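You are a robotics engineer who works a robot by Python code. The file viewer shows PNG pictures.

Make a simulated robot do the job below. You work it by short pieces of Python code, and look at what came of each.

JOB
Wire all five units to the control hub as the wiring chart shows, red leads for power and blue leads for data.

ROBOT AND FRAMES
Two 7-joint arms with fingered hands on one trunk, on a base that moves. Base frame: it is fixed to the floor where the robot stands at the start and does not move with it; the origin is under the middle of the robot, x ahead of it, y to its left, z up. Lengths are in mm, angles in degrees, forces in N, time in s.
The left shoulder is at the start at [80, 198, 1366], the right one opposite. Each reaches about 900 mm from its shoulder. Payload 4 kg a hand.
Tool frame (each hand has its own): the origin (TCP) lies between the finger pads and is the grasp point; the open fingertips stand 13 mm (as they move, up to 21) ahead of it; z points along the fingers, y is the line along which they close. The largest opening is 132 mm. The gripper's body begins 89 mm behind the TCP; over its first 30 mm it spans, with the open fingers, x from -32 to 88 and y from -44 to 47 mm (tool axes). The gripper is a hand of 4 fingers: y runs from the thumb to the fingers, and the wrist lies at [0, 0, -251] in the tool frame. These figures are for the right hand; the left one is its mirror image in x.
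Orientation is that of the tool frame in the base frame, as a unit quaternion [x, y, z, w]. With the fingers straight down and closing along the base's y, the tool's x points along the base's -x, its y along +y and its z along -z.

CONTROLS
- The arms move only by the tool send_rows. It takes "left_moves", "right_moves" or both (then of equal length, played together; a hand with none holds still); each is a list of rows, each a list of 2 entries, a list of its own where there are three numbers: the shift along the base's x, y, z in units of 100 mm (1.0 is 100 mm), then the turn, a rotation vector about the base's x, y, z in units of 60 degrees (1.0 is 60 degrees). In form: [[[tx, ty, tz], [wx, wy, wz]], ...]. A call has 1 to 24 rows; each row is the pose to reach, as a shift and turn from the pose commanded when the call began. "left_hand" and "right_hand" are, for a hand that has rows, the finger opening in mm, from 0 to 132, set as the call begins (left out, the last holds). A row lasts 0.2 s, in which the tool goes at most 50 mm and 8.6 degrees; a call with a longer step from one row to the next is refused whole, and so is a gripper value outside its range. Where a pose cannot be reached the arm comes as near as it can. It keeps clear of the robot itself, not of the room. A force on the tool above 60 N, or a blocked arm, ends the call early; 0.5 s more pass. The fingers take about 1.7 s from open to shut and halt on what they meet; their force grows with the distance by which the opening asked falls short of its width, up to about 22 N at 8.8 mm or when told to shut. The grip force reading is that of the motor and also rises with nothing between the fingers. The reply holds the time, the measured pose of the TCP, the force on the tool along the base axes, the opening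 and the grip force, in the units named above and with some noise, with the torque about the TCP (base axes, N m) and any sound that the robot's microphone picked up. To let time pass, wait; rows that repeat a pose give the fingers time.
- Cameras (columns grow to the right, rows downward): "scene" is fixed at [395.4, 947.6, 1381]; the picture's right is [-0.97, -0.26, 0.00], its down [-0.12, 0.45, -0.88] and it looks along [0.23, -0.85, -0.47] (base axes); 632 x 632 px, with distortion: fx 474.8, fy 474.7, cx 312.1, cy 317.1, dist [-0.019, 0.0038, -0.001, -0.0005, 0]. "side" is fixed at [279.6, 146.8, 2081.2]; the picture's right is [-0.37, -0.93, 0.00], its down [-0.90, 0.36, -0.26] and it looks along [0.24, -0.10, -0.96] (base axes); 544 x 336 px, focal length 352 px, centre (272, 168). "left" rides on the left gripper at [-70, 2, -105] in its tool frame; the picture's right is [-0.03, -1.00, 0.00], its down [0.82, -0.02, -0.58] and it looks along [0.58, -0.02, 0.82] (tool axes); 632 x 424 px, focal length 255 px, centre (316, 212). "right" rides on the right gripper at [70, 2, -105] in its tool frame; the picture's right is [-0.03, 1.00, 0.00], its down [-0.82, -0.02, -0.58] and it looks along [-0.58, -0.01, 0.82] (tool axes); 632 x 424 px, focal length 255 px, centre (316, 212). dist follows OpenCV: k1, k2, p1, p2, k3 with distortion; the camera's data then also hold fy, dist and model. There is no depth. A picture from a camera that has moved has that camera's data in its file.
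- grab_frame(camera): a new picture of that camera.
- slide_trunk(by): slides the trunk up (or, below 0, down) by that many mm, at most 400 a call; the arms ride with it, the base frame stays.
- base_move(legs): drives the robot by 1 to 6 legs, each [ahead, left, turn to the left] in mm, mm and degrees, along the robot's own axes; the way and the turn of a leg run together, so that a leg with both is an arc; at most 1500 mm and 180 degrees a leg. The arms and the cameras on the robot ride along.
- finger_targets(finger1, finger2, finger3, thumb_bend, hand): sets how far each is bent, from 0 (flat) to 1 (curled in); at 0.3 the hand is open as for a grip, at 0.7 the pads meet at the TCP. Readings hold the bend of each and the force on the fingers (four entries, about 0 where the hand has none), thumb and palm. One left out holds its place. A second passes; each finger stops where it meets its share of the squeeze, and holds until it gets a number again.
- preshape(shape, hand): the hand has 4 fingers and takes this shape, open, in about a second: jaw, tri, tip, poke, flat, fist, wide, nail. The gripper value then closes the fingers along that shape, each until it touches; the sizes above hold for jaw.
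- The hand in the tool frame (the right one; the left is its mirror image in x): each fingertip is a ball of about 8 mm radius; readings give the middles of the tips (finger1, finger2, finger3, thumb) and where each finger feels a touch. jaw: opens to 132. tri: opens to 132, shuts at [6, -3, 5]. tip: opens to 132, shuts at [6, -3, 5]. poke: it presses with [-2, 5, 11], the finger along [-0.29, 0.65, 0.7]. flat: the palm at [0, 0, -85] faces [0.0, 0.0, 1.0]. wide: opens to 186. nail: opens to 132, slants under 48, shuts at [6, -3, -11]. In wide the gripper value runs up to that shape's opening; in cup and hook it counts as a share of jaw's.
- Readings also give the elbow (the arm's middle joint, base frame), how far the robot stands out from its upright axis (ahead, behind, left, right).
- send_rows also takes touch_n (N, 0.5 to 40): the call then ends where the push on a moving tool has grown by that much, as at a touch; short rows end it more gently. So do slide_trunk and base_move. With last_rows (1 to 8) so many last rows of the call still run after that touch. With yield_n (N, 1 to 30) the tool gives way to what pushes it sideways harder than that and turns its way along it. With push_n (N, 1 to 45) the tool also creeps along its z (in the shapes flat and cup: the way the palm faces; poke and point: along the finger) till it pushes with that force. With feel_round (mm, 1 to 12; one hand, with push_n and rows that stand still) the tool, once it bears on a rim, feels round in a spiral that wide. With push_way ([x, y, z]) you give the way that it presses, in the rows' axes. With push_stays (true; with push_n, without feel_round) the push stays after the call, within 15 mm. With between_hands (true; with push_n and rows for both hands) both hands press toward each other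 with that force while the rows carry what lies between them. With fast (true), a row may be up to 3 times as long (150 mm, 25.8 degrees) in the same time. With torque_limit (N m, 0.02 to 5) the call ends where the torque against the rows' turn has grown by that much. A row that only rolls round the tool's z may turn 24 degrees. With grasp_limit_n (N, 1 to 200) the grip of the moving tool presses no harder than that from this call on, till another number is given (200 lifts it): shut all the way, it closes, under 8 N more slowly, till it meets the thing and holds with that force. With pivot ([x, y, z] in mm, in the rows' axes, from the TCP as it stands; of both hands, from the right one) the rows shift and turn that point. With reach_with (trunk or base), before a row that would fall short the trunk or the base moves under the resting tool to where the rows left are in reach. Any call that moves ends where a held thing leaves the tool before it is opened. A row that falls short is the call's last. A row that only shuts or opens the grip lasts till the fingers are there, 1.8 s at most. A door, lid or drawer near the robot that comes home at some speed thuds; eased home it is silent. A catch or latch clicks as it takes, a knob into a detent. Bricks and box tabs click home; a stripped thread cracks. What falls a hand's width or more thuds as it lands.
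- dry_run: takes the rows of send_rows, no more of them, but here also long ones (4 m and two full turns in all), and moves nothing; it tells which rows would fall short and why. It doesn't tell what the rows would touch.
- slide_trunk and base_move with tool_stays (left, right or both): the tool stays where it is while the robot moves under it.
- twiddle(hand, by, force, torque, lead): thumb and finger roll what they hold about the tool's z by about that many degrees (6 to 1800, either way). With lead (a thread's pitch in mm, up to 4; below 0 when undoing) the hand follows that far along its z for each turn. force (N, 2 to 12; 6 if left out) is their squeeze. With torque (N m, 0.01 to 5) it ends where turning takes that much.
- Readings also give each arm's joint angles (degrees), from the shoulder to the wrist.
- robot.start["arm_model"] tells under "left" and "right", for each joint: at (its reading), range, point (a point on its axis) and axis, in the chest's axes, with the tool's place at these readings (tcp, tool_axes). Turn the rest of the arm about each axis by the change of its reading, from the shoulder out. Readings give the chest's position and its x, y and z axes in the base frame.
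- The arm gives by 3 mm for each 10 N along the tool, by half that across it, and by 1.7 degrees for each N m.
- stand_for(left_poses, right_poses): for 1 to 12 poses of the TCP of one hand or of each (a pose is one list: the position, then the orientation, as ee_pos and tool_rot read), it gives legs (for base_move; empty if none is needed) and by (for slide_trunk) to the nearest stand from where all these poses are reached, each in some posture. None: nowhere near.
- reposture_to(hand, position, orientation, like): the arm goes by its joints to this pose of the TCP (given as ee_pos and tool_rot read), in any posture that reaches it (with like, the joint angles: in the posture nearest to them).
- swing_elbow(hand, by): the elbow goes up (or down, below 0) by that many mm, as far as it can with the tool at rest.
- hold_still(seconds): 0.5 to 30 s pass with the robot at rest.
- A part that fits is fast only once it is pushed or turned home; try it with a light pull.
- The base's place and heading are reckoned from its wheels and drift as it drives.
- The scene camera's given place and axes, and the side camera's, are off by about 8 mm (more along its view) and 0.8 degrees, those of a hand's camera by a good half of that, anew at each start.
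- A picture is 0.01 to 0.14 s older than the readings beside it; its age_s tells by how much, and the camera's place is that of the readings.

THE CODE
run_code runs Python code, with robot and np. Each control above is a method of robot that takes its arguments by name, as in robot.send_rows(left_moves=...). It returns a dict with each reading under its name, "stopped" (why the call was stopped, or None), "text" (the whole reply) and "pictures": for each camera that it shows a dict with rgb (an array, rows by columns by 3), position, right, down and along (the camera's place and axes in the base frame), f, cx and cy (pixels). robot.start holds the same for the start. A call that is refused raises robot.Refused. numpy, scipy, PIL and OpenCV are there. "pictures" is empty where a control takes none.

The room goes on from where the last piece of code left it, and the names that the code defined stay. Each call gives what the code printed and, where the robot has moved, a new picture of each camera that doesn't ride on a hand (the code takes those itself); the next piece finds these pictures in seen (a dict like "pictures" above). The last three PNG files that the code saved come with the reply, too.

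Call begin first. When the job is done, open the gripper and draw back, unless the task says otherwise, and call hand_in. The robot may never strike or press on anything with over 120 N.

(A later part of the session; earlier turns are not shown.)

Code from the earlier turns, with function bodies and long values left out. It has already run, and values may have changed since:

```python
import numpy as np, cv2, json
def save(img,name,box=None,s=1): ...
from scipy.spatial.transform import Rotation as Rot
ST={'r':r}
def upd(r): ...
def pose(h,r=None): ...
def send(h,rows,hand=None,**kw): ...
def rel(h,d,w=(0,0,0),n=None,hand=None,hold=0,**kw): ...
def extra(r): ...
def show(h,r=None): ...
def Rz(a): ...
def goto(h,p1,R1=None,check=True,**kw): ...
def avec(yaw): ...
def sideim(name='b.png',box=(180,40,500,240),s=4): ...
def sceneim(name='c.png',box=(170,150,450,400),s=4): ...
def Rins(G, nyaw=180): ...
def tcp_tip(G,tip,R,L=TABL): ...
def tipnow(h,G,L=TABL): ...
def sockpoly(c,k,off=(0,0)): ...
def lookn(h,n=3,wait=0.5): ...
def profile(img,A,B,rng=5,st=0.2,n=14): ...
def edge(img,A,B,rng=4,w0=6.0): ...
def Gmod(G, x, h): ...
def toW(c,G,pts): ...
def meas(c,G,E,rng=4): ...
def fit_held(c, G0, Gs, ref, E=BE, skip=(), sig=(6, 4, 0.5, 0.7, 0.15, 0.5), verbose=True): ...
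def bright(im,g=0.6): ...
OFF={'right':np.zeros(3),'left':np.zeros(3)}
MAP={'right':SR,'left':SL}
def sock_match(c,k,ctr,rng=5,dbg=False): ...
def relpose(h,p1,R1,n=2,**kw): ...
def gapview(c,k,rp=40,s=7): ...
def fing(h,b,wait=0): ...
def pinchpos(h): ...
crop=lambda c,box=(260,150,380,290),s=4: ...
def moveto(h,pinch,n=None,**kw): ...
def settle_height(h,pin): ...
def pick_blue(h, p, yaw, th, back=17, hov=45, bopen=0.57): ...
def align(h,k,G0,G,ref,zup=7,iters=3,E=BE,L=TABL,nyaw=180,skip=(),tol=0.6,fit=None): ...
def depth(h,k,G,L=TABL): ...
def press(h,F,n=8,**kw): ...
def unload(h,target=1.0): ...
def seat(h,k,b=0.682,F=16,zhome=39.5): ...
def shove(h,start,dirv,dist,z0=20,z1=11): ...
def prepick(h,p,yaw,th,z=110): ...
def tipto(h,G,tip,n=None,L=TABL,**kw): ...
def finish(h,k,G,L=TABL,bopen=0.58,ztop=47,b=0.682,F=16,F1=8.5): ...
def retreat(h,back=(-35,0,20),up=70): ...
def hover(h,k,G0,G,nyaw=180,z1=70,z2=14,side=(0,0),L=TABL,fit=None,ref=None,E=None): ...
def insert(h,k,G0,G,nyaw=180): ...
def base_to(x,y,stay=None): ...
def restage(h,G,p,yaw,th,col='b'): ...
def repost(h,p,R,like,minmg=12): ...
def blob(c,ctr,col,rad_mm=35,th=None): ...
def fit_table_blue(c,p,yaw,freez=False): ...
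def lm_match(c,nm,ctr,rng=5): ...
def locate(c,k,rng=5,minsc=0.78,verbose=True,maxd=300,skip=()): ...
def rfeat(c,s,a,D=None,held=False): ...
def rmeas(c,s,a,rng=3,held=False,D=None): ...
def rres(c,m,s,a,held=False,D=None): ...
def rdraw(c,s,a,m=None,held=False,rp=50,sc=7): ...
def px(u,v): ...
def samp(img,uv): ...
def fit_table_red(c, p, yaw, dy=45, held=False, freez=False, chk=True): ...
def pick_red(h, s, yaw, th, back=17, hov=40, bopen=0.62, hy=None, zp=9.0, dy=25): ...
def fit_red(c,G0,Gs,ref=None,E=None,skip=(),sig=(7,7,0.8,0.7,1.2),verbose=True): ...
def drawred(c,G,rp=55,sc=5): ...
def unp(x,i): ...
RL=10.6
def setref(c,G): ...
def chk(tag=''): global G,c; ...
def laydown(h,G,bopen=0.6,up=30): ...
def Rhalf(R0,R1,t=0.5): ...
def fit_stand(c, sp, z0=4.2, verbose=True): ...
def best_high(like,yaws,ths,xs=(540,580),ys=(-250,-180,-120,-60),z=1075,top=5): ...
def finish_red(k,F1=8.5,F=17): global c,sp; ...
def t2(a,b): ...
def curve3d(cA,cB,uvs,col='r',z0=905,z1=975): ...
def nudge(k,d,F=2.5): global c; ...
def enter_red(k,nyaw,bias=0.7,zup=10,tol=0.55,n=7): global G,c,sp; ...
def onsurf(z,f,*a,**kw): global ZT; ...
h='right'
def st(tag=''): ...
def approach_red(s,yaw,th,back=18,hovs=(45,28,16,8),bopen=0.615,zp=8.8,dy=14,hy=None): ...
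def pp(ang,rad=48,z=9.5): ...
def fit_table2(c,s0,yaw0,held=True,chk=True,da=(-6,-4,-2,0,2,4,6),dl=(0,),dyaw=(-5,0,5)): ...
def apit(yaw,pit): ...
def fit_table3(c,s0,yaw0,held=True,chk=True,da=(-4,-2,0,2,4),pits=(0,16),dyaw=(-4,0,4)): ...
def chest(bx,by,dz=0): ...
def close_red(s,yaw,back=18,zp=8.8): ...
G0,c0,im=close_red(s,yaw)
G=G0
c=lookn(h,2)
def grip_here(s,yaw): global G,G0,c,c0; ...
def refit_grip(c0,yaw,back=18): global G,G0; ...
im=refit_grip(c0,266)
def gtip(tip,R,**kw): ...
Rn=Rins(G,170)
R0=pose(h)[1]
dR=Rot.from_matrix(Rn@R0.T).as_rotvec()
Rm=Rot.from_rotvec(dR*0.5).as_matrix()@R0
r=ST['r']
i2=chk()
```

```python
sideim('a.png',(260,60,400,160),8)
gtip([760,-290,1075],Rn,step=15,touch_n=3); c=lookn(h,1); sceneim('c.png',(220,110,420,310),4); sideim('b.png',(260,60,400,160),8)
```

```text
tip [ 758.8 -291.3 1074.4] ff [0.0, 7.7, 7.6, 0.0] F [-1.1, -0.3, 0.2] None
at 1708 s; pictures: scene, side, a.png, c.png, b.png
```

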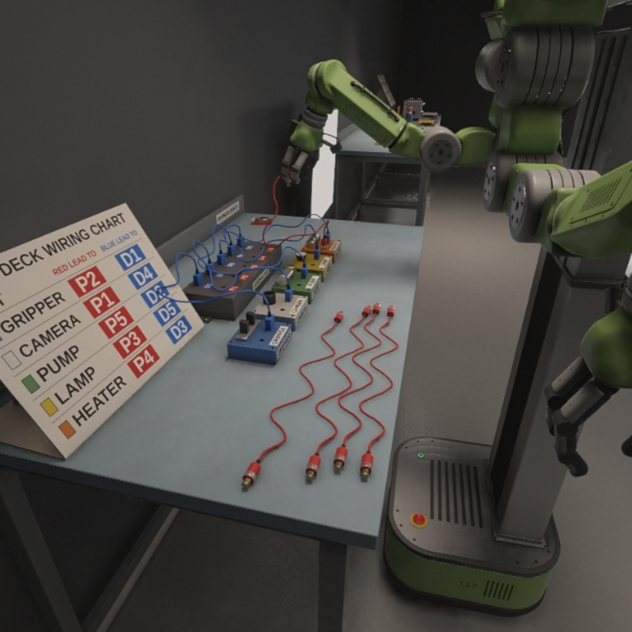

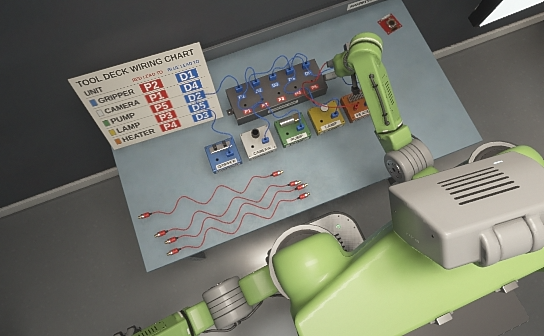

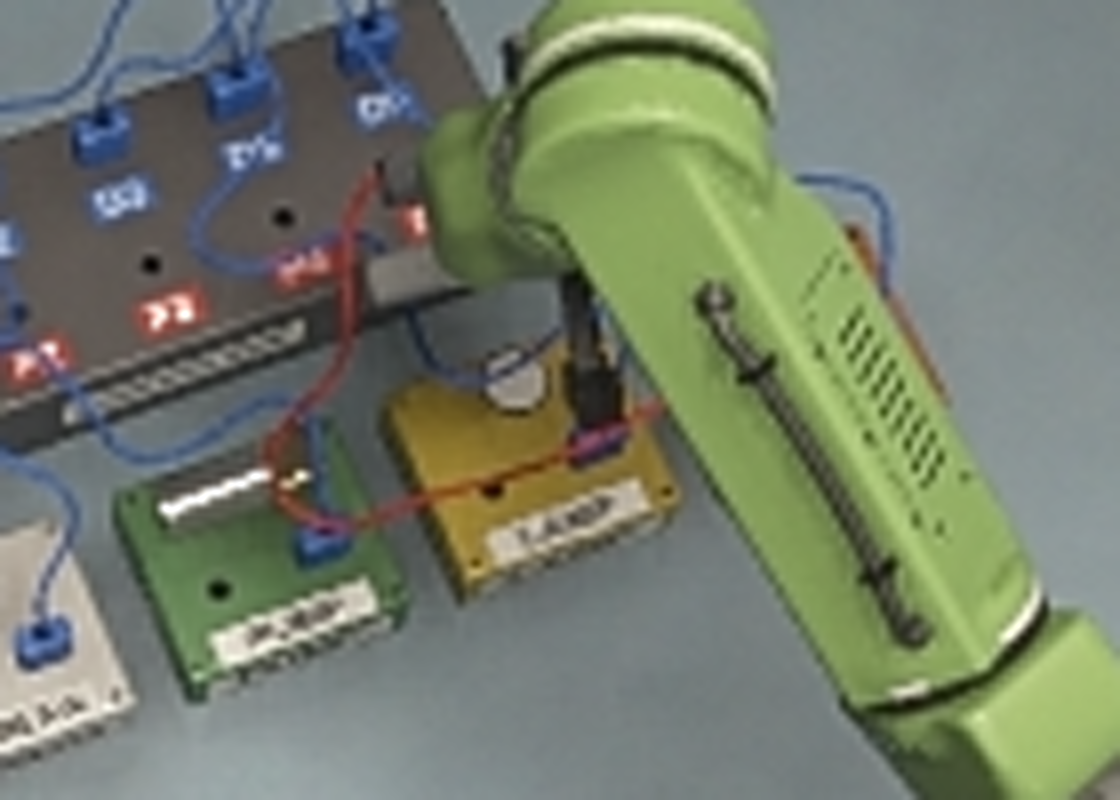

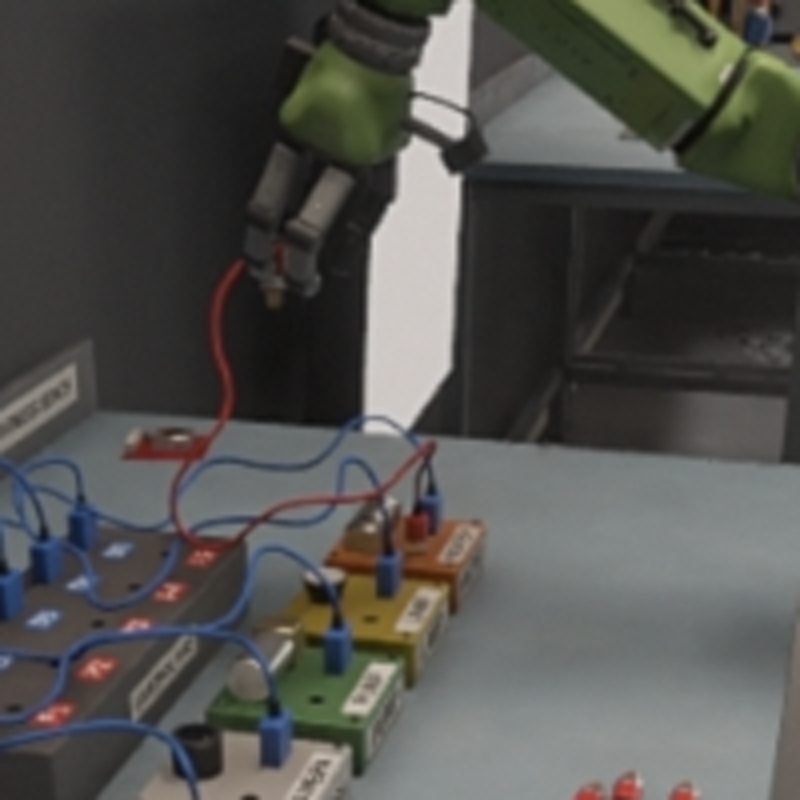

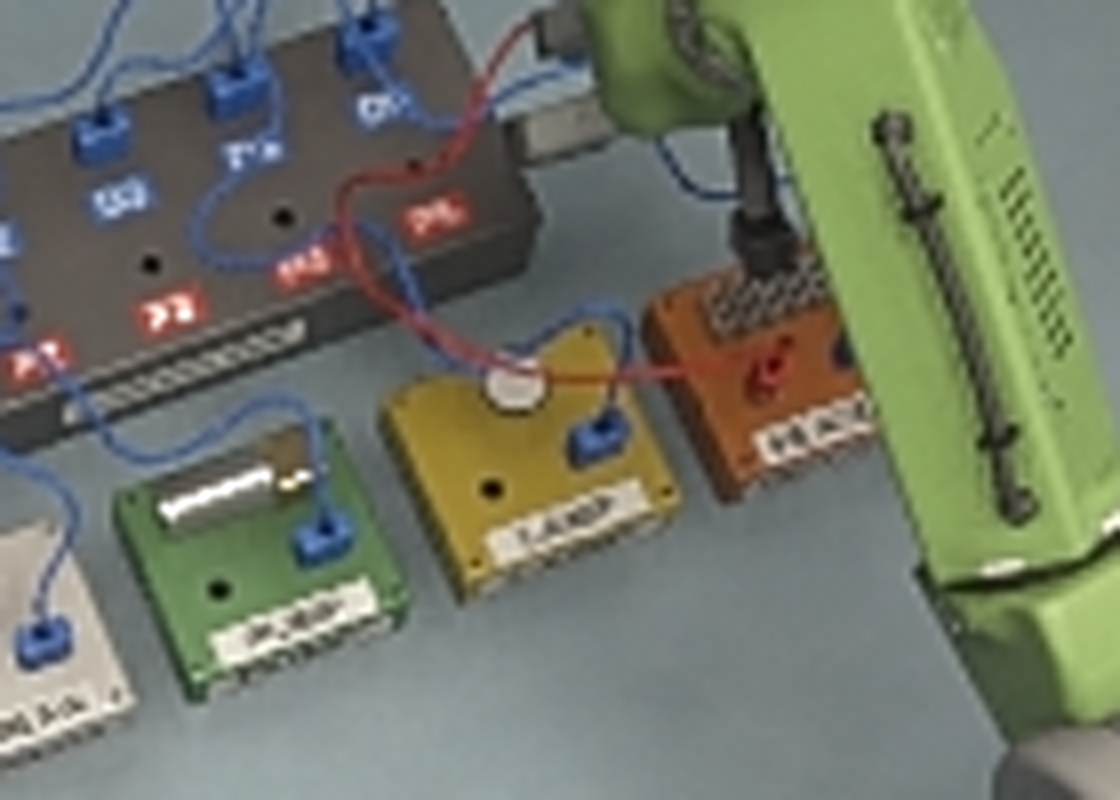

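```python
k='P4'
gtip([800,-215,1010],Rn,step=15,touch_n=3); sceneim('c.png',(190,130,390,330),4)
gtip([822,-185,962],Rn,step=12,touch_n=3); i2=chk(); sp_,sy,ob=locate(c,k,rng=8)
print(sp_); save(bright(c['rgb']),'a.png',s=2); sceneim('b.png',(190,130,390,330),4)
```

```text
tip [ 802.5 -215.5 1010.2] ff [0.0, 7.6, 7.7, 0.0] F [0.5, 0.4, -0.5] None
tip [ 819.8 -182.7  961.8] ff [0.0, 7.5, 7.5, 0.0] F [-0.4, 0.0, 0.0] None
held: pitch,yaw,ax,lat,nrm [-0.55 -0.4  -0.04 -0.32 -0.48] res [-0.5 -0.5 -0.  -0.  -0.1  0.2  0.1  1.4  0.3 -0.7 -0.  -0.1  0.4 -0.2]
     [ 822. -179.  987.] [[-18.1, 9.2, 4.2], [-18.0, -17.8, 5.8]] [7.6, 7.6] [0.12, -0.28, -0.24]
sock P4 off [ -4.21 -18.05  -0.07  -1.64] P3:0.96 P4:0.88 P5:0.96 LP2:0.95 LD2:0.87 LP3:0.95 LP4:0.92 LP5:0.95 res 0.7
[ 830.25 -177.74  910.06]
at 1716 s; pictures: scene, side, c.png, a.png, b.png
```

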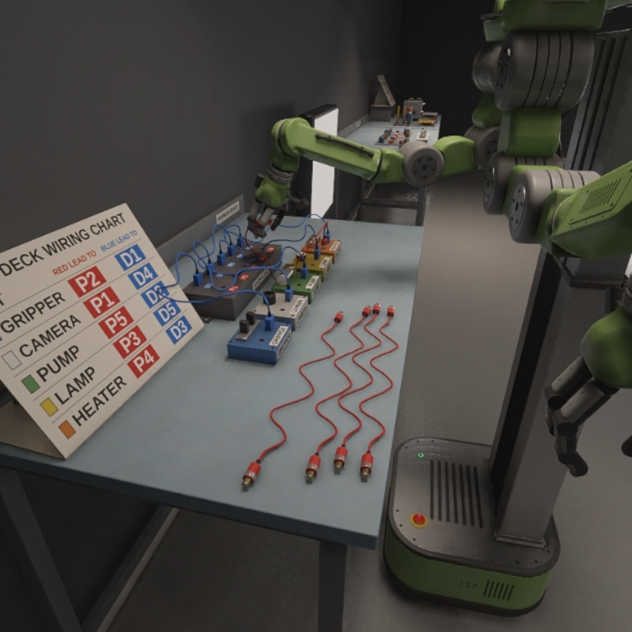

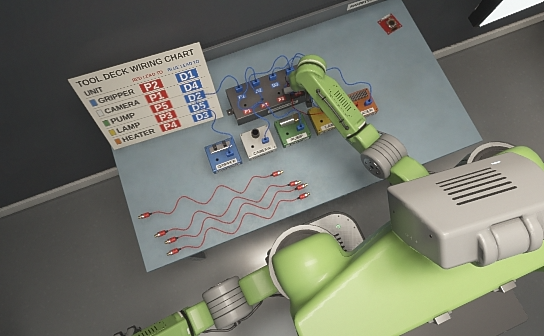

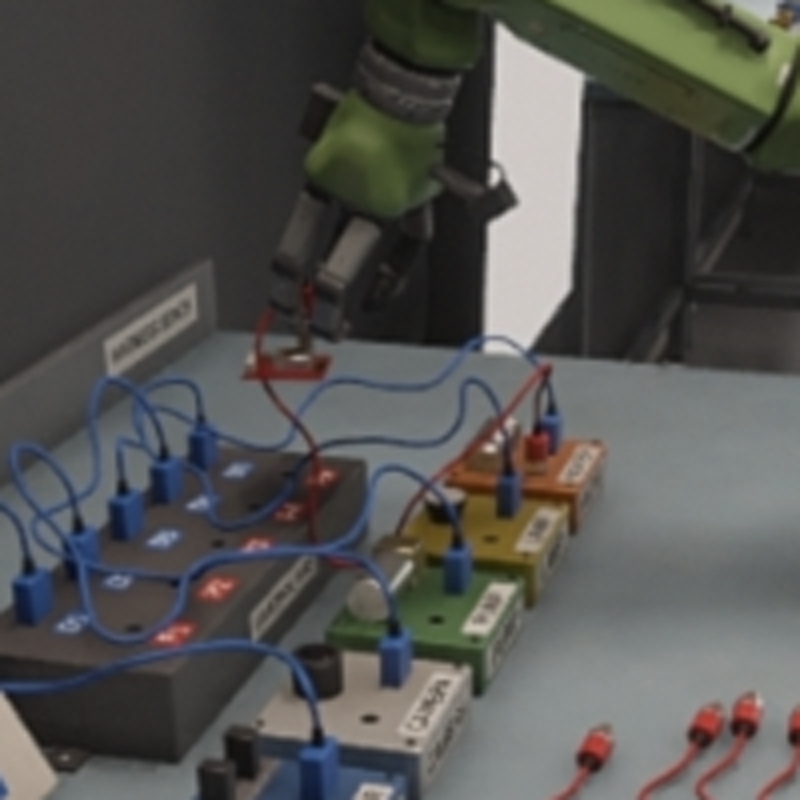

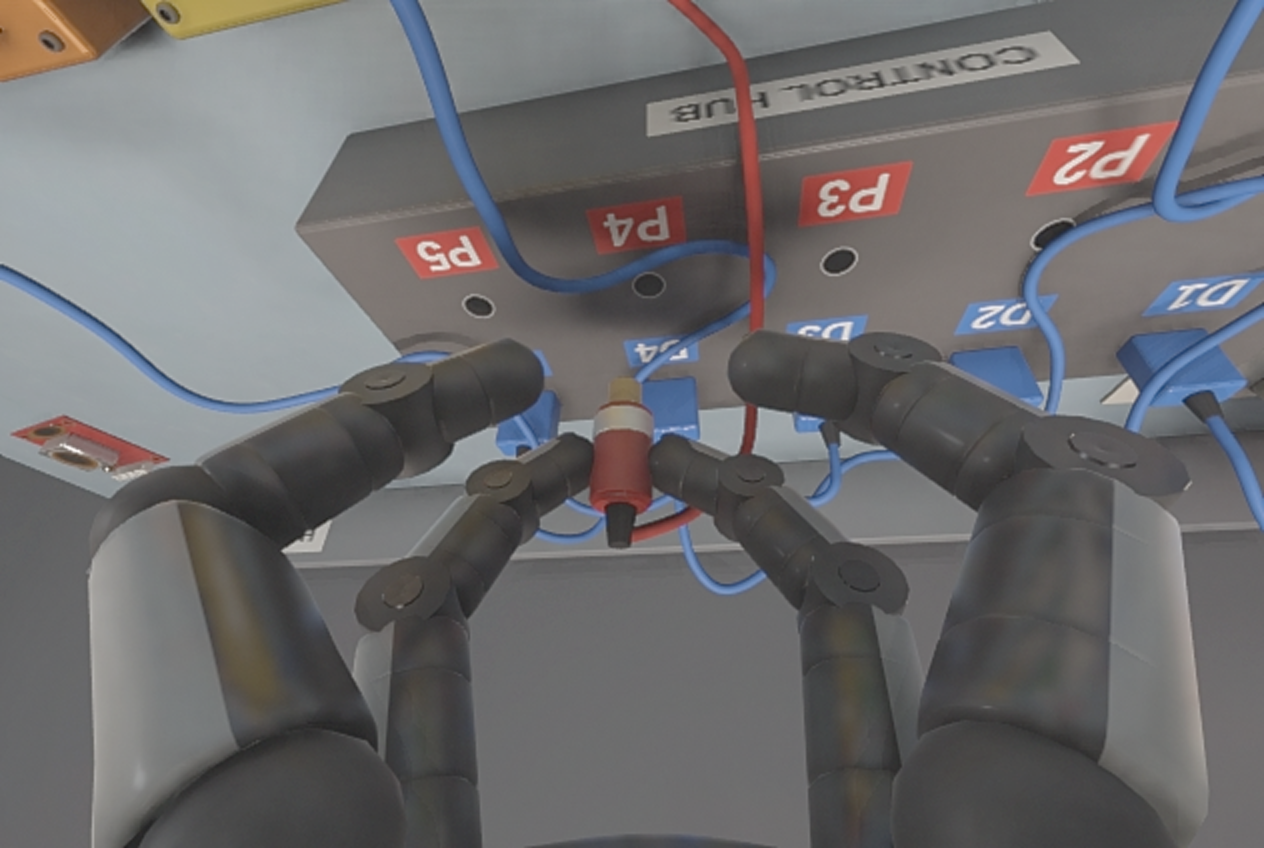

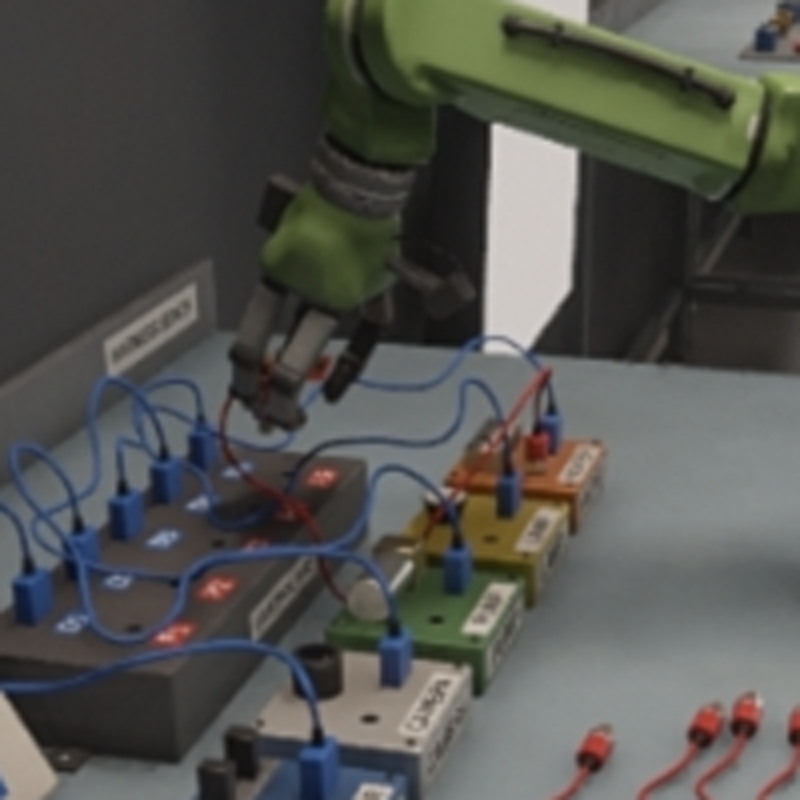

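```python
sp=sp_; OFF[h]=sp-MAP[h][k]; Rn=Rins(G,170)
gtip(sp+[6,0,40],Rn,step=10,touch_n=3); c1=lookn(h,2)
gtip(sp+[3,0,18],Rn,step=8,touch_n=3); i2=chk(); sp_,sy,ob=locate(c,k)
save(np.vstack([bright(c1['rgb'])[60:330,130:520],bright(c['rgb'])[60:330,130:520]]),'a.png',s=2.5); sceneim('b.png',(200,180,330,310),6)
```

```text
tip [ 837.1 -177.   949.6] ff [0.0, 7.6, 7.6, 0.0] F [-0.2, 0.5, 1.0] None
tip [ 832.9 -180.3  928.7] ff [0.0, 7.6, 7.5, 0.1] F [-0.5, -0.3, 0.3] None
held: pitch,yaw,ax,lat,nrm [-0.63  0.18 -0.38 -0.36  0.32] res [-0.1  1.8 -0.   0.2  0.3  0.   0.2 -0.2  0.5 -0.4 -0.2 -0.2  0.2 -0.1]
     [ 833. -176.  955.] [[-18.1, 9.2, 4.2], [-18.0, -17.8, 5.8]] [7.5, 7.6] [-0.19, -0.14, -0.01]
sock P4 off [ -3.85 -19.37  -0.27  -1.68] P3:0.95 LD2:0.85 LP3:0.85 LP4:0.92 res 0.3
at 1719 s; pictures: scene, side, a.png, b.png
```

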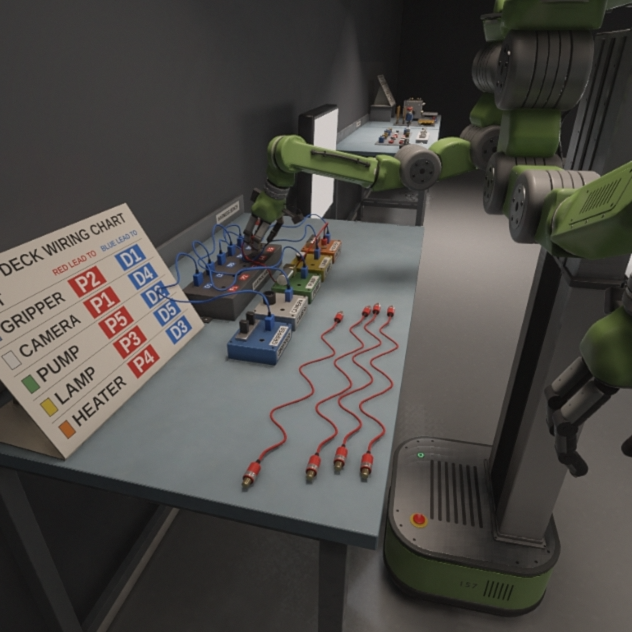

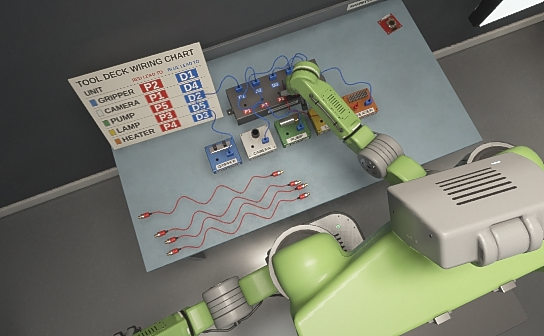

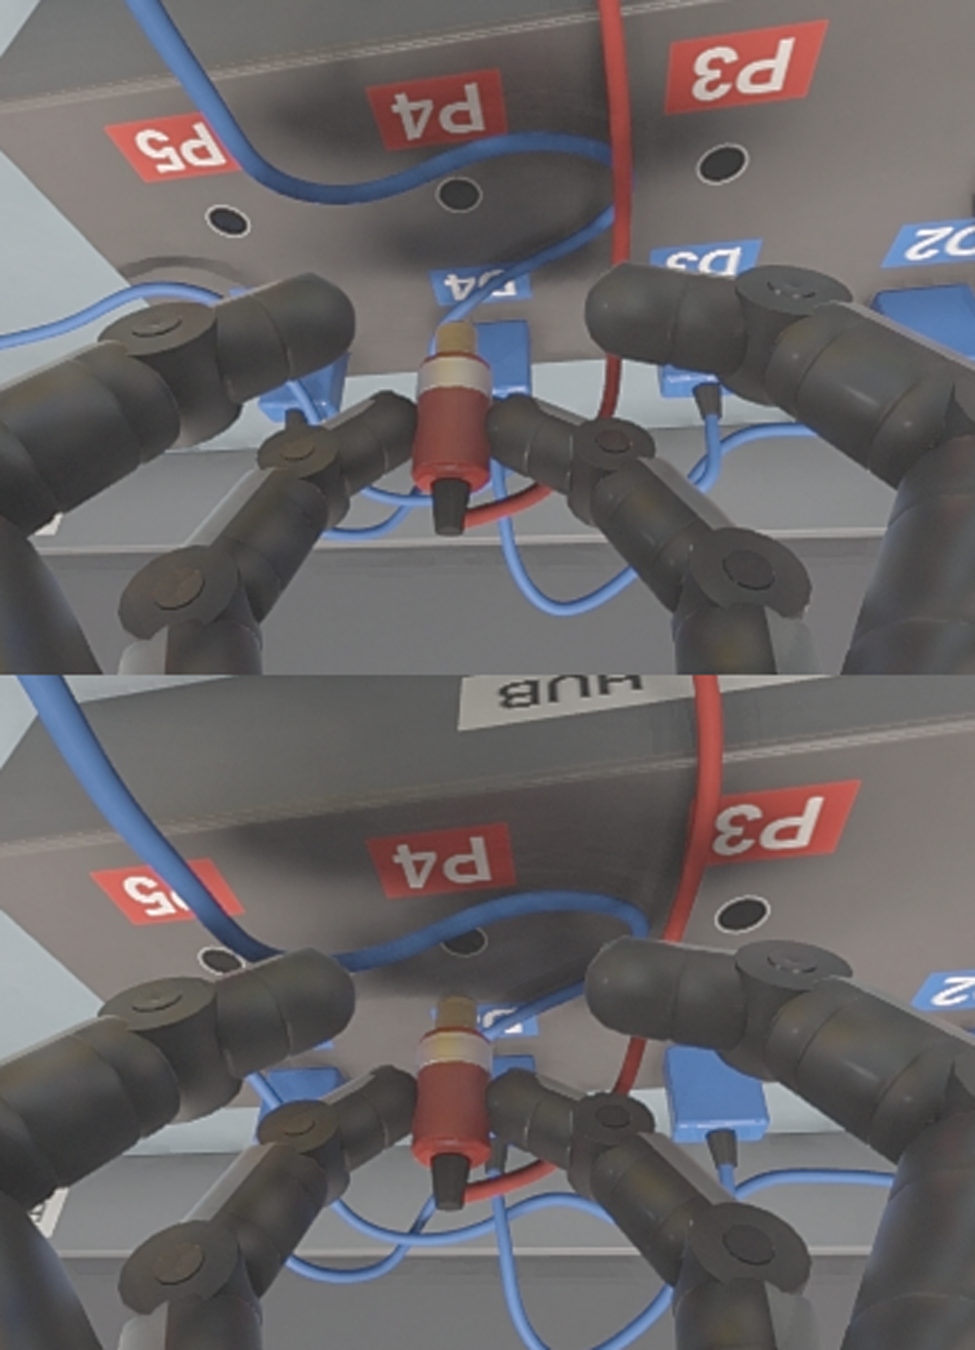

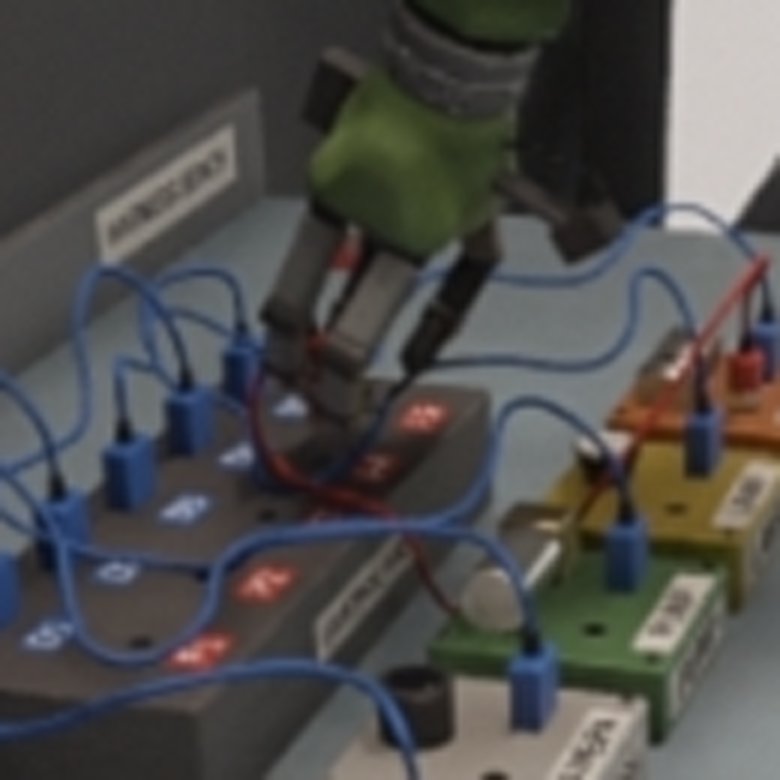

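```python
e=enter_red(k,170,bias=0.7,zup=9,n=6); print(e); save(bright(c['rgb'])[60:330,130:520],'a.png',s=2.5); sceneim('c.png',(200,180,330,310),6)
```

```text
held: pitch,yaw,ax,lat,nrm [-0.62  0.2  -0.35 -0.38  0.27] res [-0.1  1.7 -0.   0.2  0.3 -0.   0.2 -0.2  0.5 -0.4 -0.2 -0.2  0.2 -0.1]
  err [ 2.3 -1.3 19.3] angle 1.1 ['P3', 'P5', 'LD2', 'LP3', 'LP4']
  err [-3.5  0.7  9.9] angle 7.1 ['P2', 'P4', 'LP4']
  err [-7.7  1.3 10. ] angle 7.2 ['P2', 'P4', 'LP4']
  err [11.1 -2.2  8.9] angle 12.1 ['LP4', 'LP5']
  err [-2.5  0.2  8.2] angle 7.6 ['P2', 'P4', 'LP4']
  err [ 1.4 -0.1  9.8] angle 11.6 ['P2', 'P4']
  press 4 None ['stops so far: 1']
  tip-sock [ 1.11  1.33 -1.42] F [-1.11, -0.17, 4.02] ff [0.1, 8.2, 8.6, 0.0, 0.0, 0.0] n 0
[ 1.11  1.33 -1.42]
at 1730 s; pictures: scene, side, b.png, a.png, c.png
```

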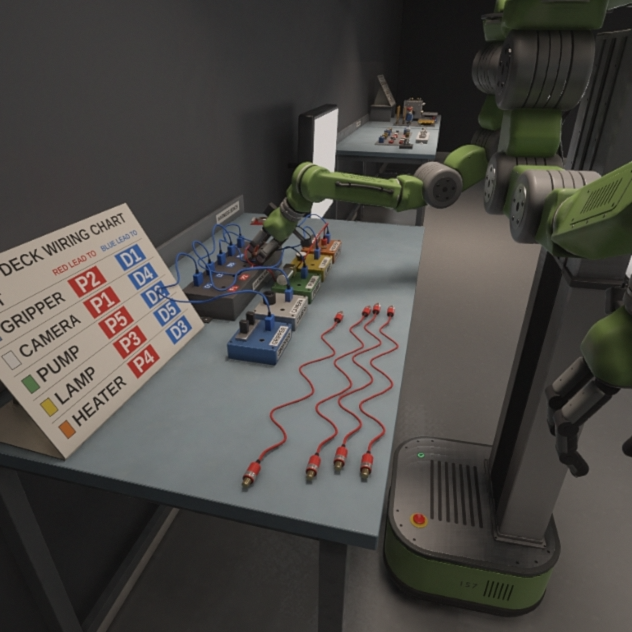

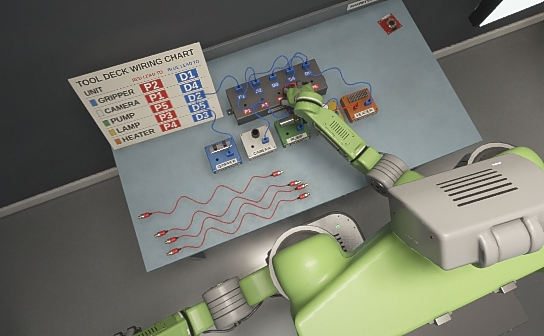

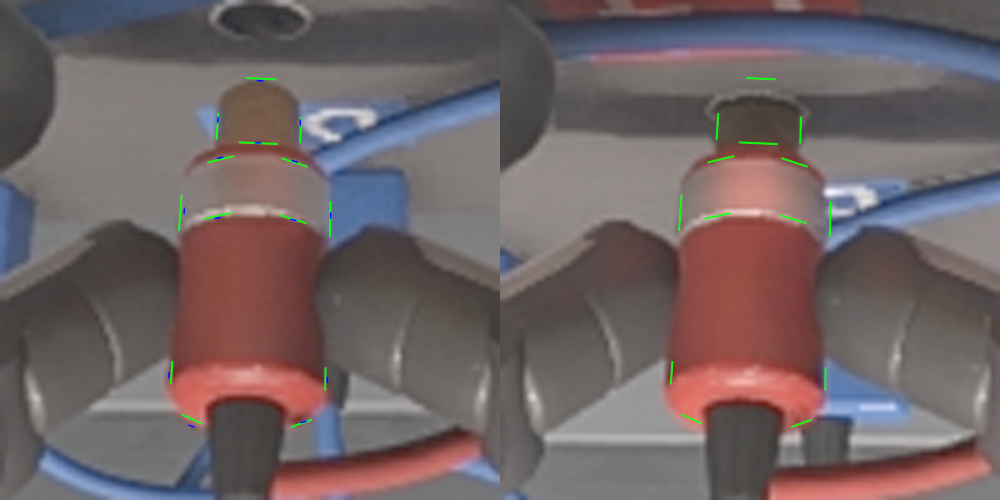

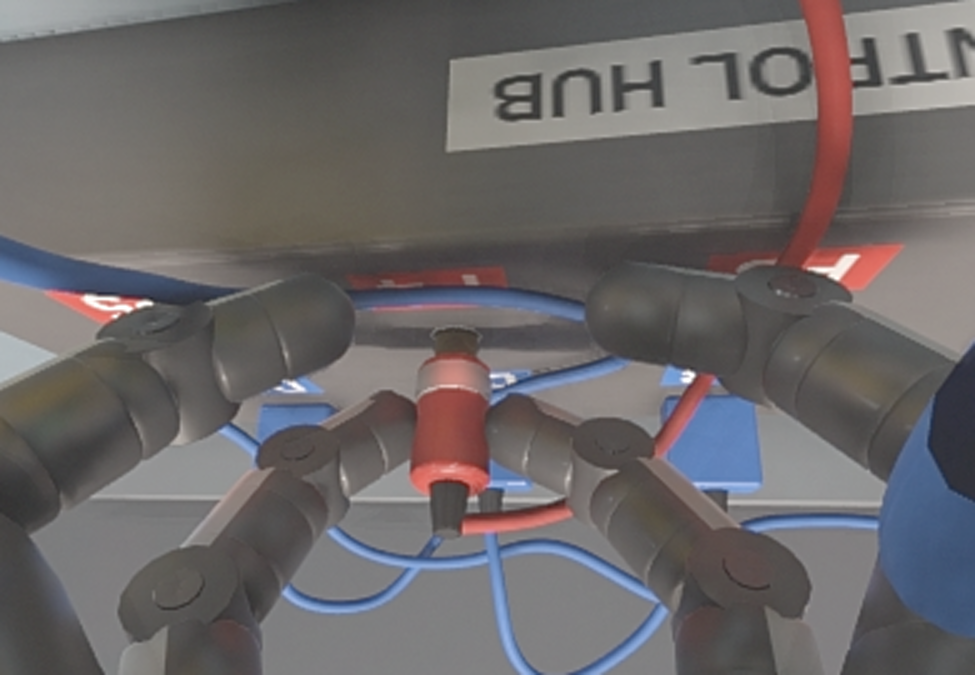

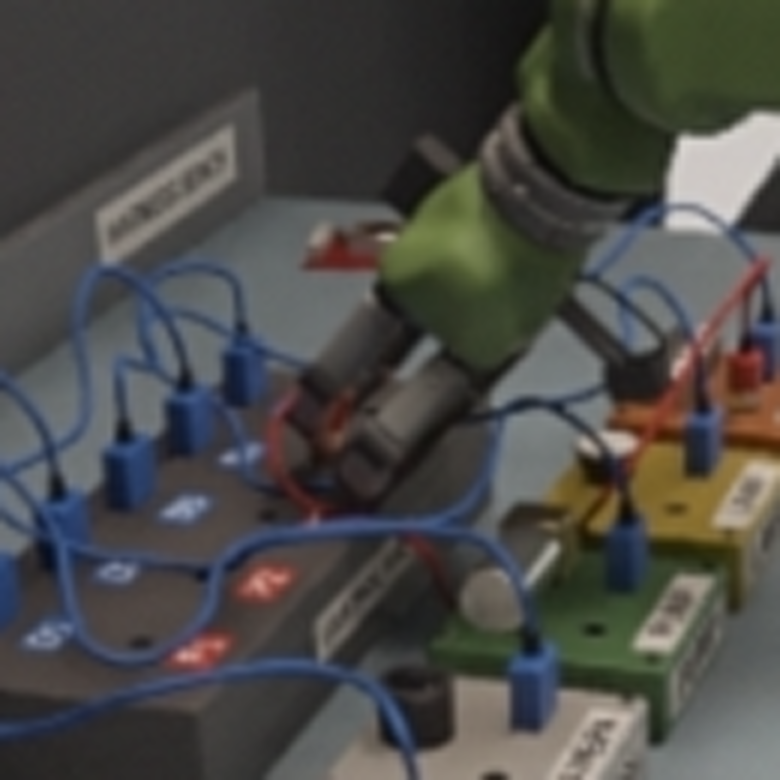

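```python
p_,R=pose(h); print('axis by G0',(R@G0[1][:,0]).round(3),'by G',(R@G[1][:,0]).round(3))
print('tip by G0',tipnow(h,G0,RL)-sp, 'sp',sp, OFF[h]); r=ST['r']; print(r[h+'_finger forces'],r[h+'_mean force'],r[h+'_touch'])
print((p_+np.array(r[h+'_fingertips'])@R.T-sp).round(1))
```

```text
axis by G0 [ 0.24 -0.05 -0.97] by G [ 0.2  -0.04 -0.98]
tip by G0 [ 2.05  0.66 -1.41] sp [ 830.38 -179.8   909.62] [ -4.08 -20.11  -0.52]
[0.1, 8.2, 8.6, 0.0, 0.0, 0.0] [-1.11, -0.17, 4.02] [None, [-18.9, 3.5, 4.7], [-18.2, -13.0, 4.4], None]
[[-36.1  40.2  13. ]
 [ -3.   15.9  24.9]
 [ -6.5 -10.9  24. ]
 [-46.7 -13.4  15.6]]
at 1730 s; pictures: none, as the robot has not moved
```

```python
Gm=Gmod(G0,np.array([-0.8,0.2,-0.3,-0.35,0.2,0]),h); G=Gm
def turn_about_tip(Rt,frac=1.0,F=2.0,n=6):
    p_,R=pose(h); w=np.degrees(Rot.from_matrix(Rt@R.T).as_rotvec())*frac; pv=tipnow(h,G,RL)-p_
    rows=[[np.zeros(3),w*(i/n)/60] for i in range(1,n+1)]; rows+=[rows[-1]]*2
    r=send(h,rows,push_n=F,push_way=[0,0,-1],pivot=[float(x) for x in pv]); print(w.round(1),r['stopped'],extra(r))
ims=[]
for fr in (0.5,1.0):
    turn_about_tip(Rins(G,170),fr); e,c,sp_=depth(h,k,G,RL); ims.append(drawred(c,G,50,5))
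save(np.hstack(ims),'b.png'); save(bright(c['rgb'])[60:330,130:520],'a.png',s=2.5); sceneim('c.png',(200,180,330,310),6)
```

```text
[ 1.6  7.3 -0.1] None ['stops so far: 1']
  tip-sock [ 1.65  1.53 -0.62] F [-1.14, -0.12, 3.42] ff [0.0, 8.2, 8.4, 0.0, 0.0, 0.1] n 0
[ 1.6  7.3 -0.1] None ['stops so far: 1']
  tip-sock [ 1.89 -0.65 -0.56] F [-0.41, 0.52, 3.24] ff [0.0, 8.7, 8.1, 0.0, 0.0, 0.0] n 1
at 1735 s; pictures: scene, side, b.png, a.png, c.png
```

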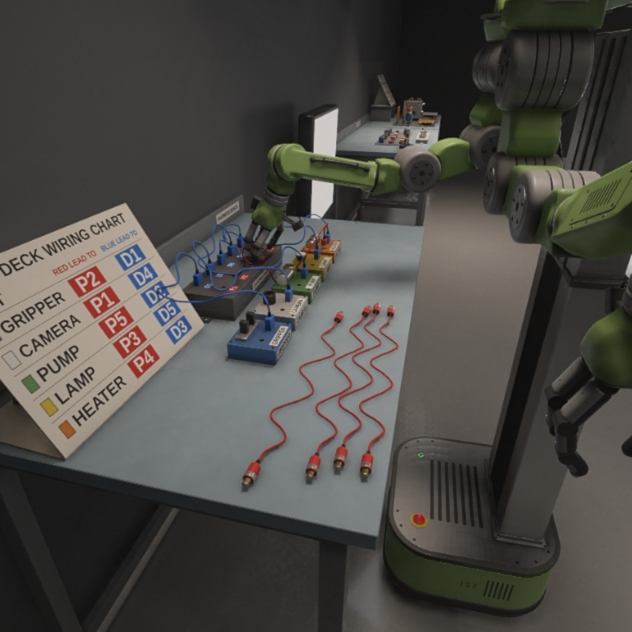

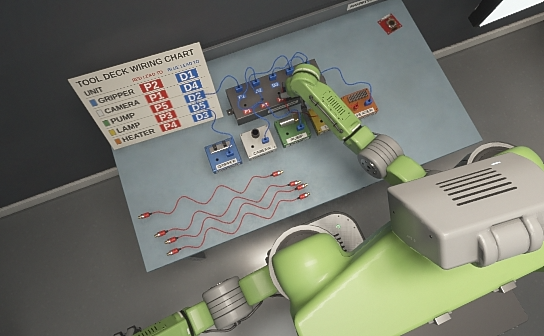

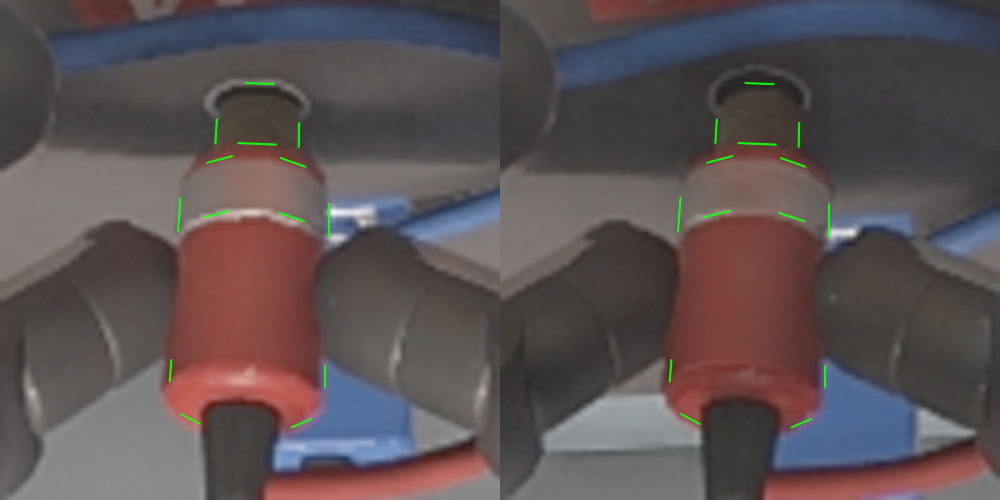

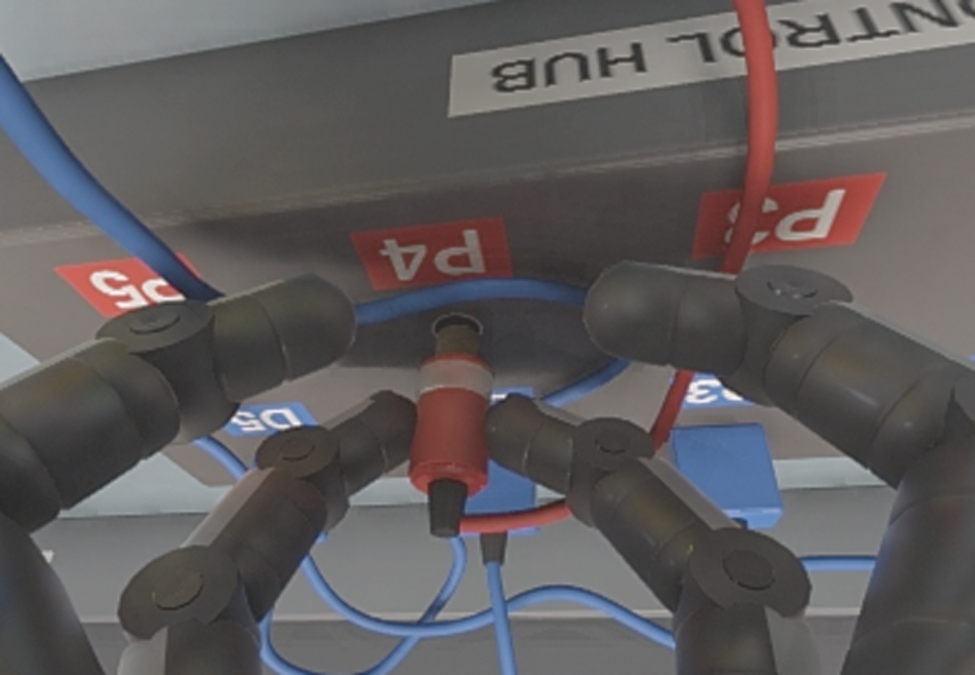

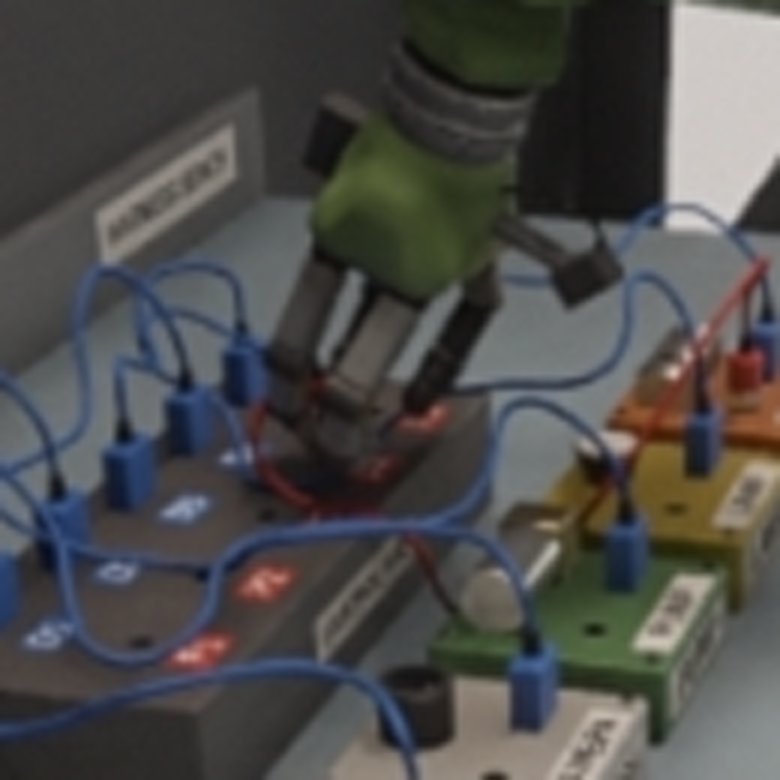

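```python
t0=tipnow(h,G,RL); rel(h,[0,0,3.5],n=2); r=upd(robot.hold_still(seconds=0.5)); print(tipnow(h,G,RL)-t0,r[h+'_mean force'])
tg=t0+1.6*avec(170)
for it in range(3):
    e=tipnow(h,G,RL)-tg; print('e',e)
    if np.linalg.norm(e[:2])<0.5: break
    rel(h,-e*[0.85,0.85,0],n=2); upd(robot.hold_still(seconds=0.5))
c=lookn(h,2); i1=drawred(c,G,50,5)
press(h,4,n=10); e,c,sp_=depth(h,k,G,RL); save(np.hstack([i1,drawred(c,G,50,5)]),'b.png')
```

```text
[-0.15 -0.7   2.66] [0.03, -0.3, -0.17]
e [ 1.43 -0.98  2.66]
e [ 1.03 -0.68  2.66]
e [0.83 0.82 3.86]
  press 4 None ['stops so far: 1']
  tip-sock [-0.39  0.1  -3.62] F [0.07, -0.86, 2.9] ff [0.0, 8.1, 8.5, 0.1, 0.1, 0.0] n 1
at 1743 s; pictures: scene, side, b.png
```

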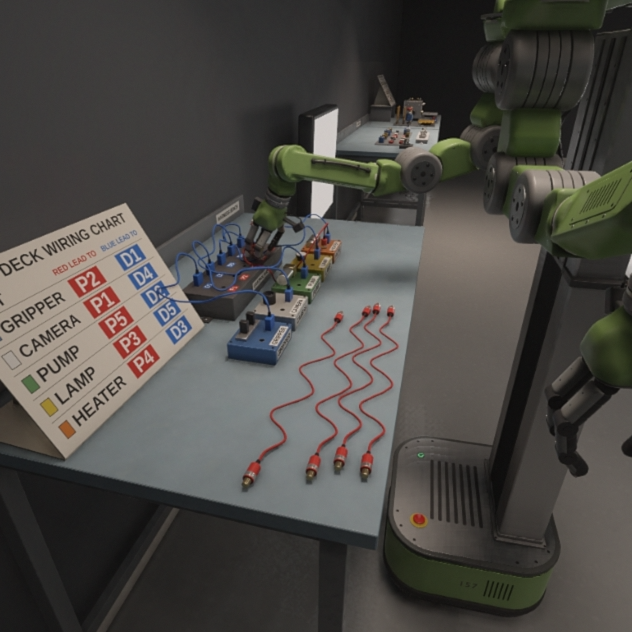

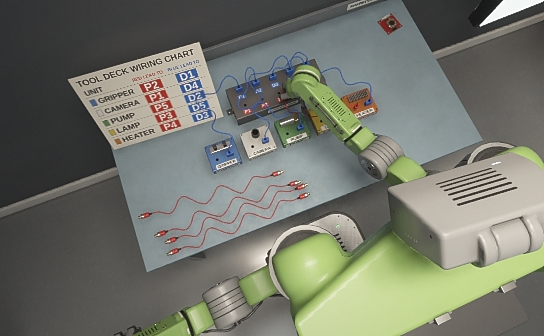

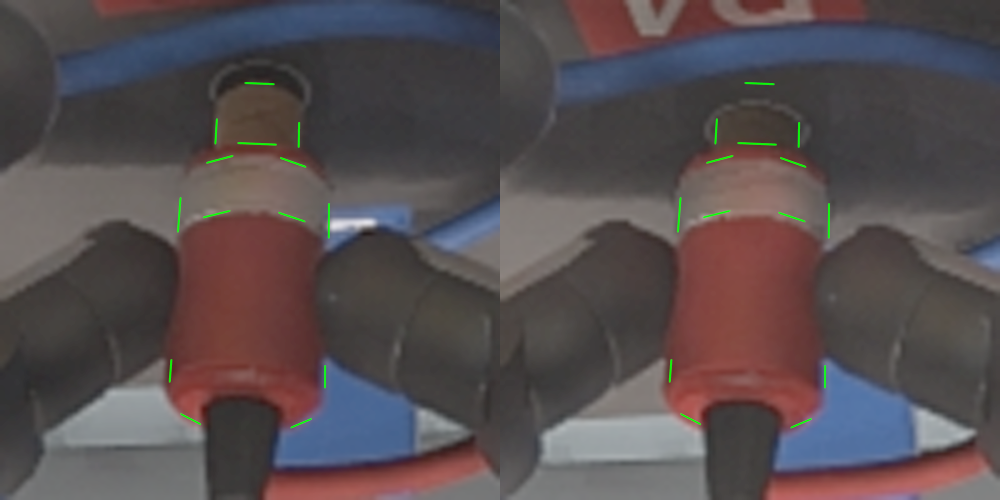

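```python
ims=[]
for F in (8,11):
    r=press(h,F,n=8); e,c,sp_=depth(h,k,G,RL); ims.append(drawred(c,G,50,5)); print(extra(ST['r']))
save(np.hstack(ims),'b.png')
```

```text
press 8 None ['stops so far: 1']
  tip-sock [ 0.67  1.77 -6.82] F [-0.18, -0.51, 6.99] ff [0.0, 8.7, 9.0, 0.0, 0.0, 0.0] n 0
['stops so far: 1']
  press 11 None ['stops so far: 1']
  tip-sock [ 1.28  2.31 -8.15] F [0.38, -0.46, 9.74] ff [0.1, 9.5, 9.5, 0.0, 0.0, 0.1] n 0
['stops so far: 1']
at 1748 s; pictures: scene, side, b.png
```

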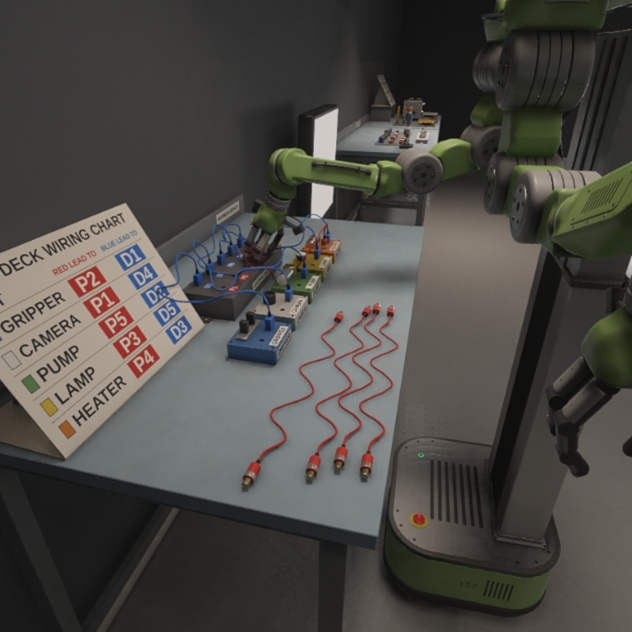

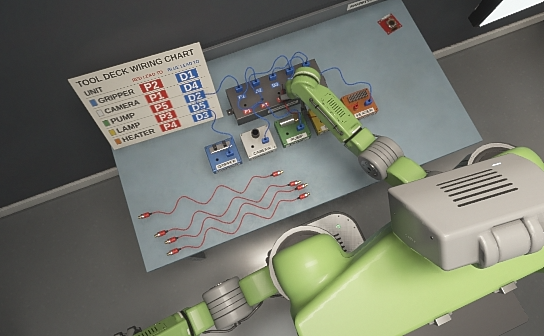

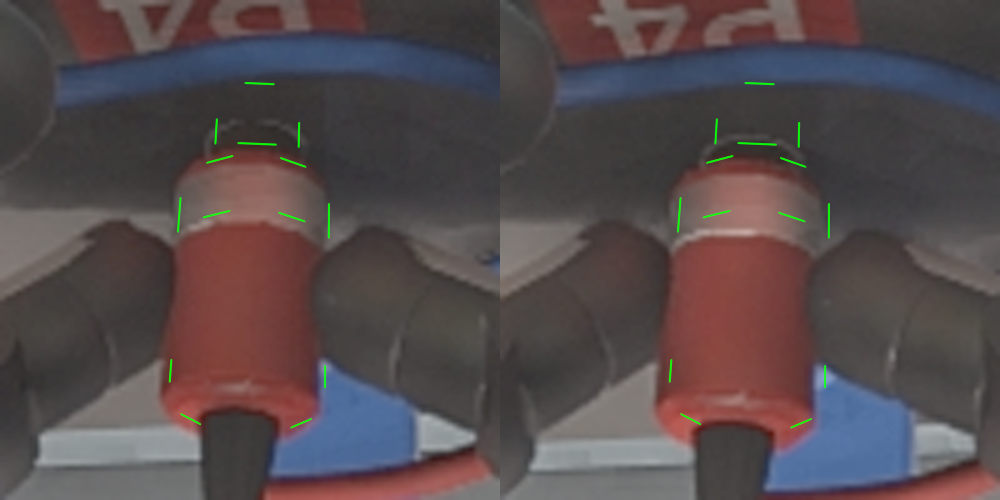

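```python
r=press(h,13.5,n=5); e,c,sp_=depth(h,k,G,RL); print(extra(ST['r'])); i1=drawred(c,G,50,5)
unload(h); e,c,sp_=depth(h,k,G,RL); save(np.hstack([i1,drawred(c,G,50,5)]),'b.png'); print(pinchpos(h)-sp)
save(bright(c['rgb'])[60:330,130:520],'a.png',s=2.5); sceneim('c.png',(215,205,305,295),9)
```

```text
press 13.5 None ['stops so far: 1']
  tip-sock [  0.04   0.55 -15.29] F [-0.47, -0.73, 11.79] ff [1.1, 9.0, 10.6, 0.0, 0.0, 0.0] n 1
['stops so far: 1']
  tip-sock [ -0.27   0.11 -14.52] F [0.71, 0.73, 1.71] ff [0.0, 8.3, 7.1, 0.1, 0.0, 0.1] n 1
[-0.03  5.99 10.93]
at 1751 s; pictures: scene, side, b.png, a.png, c.png
```

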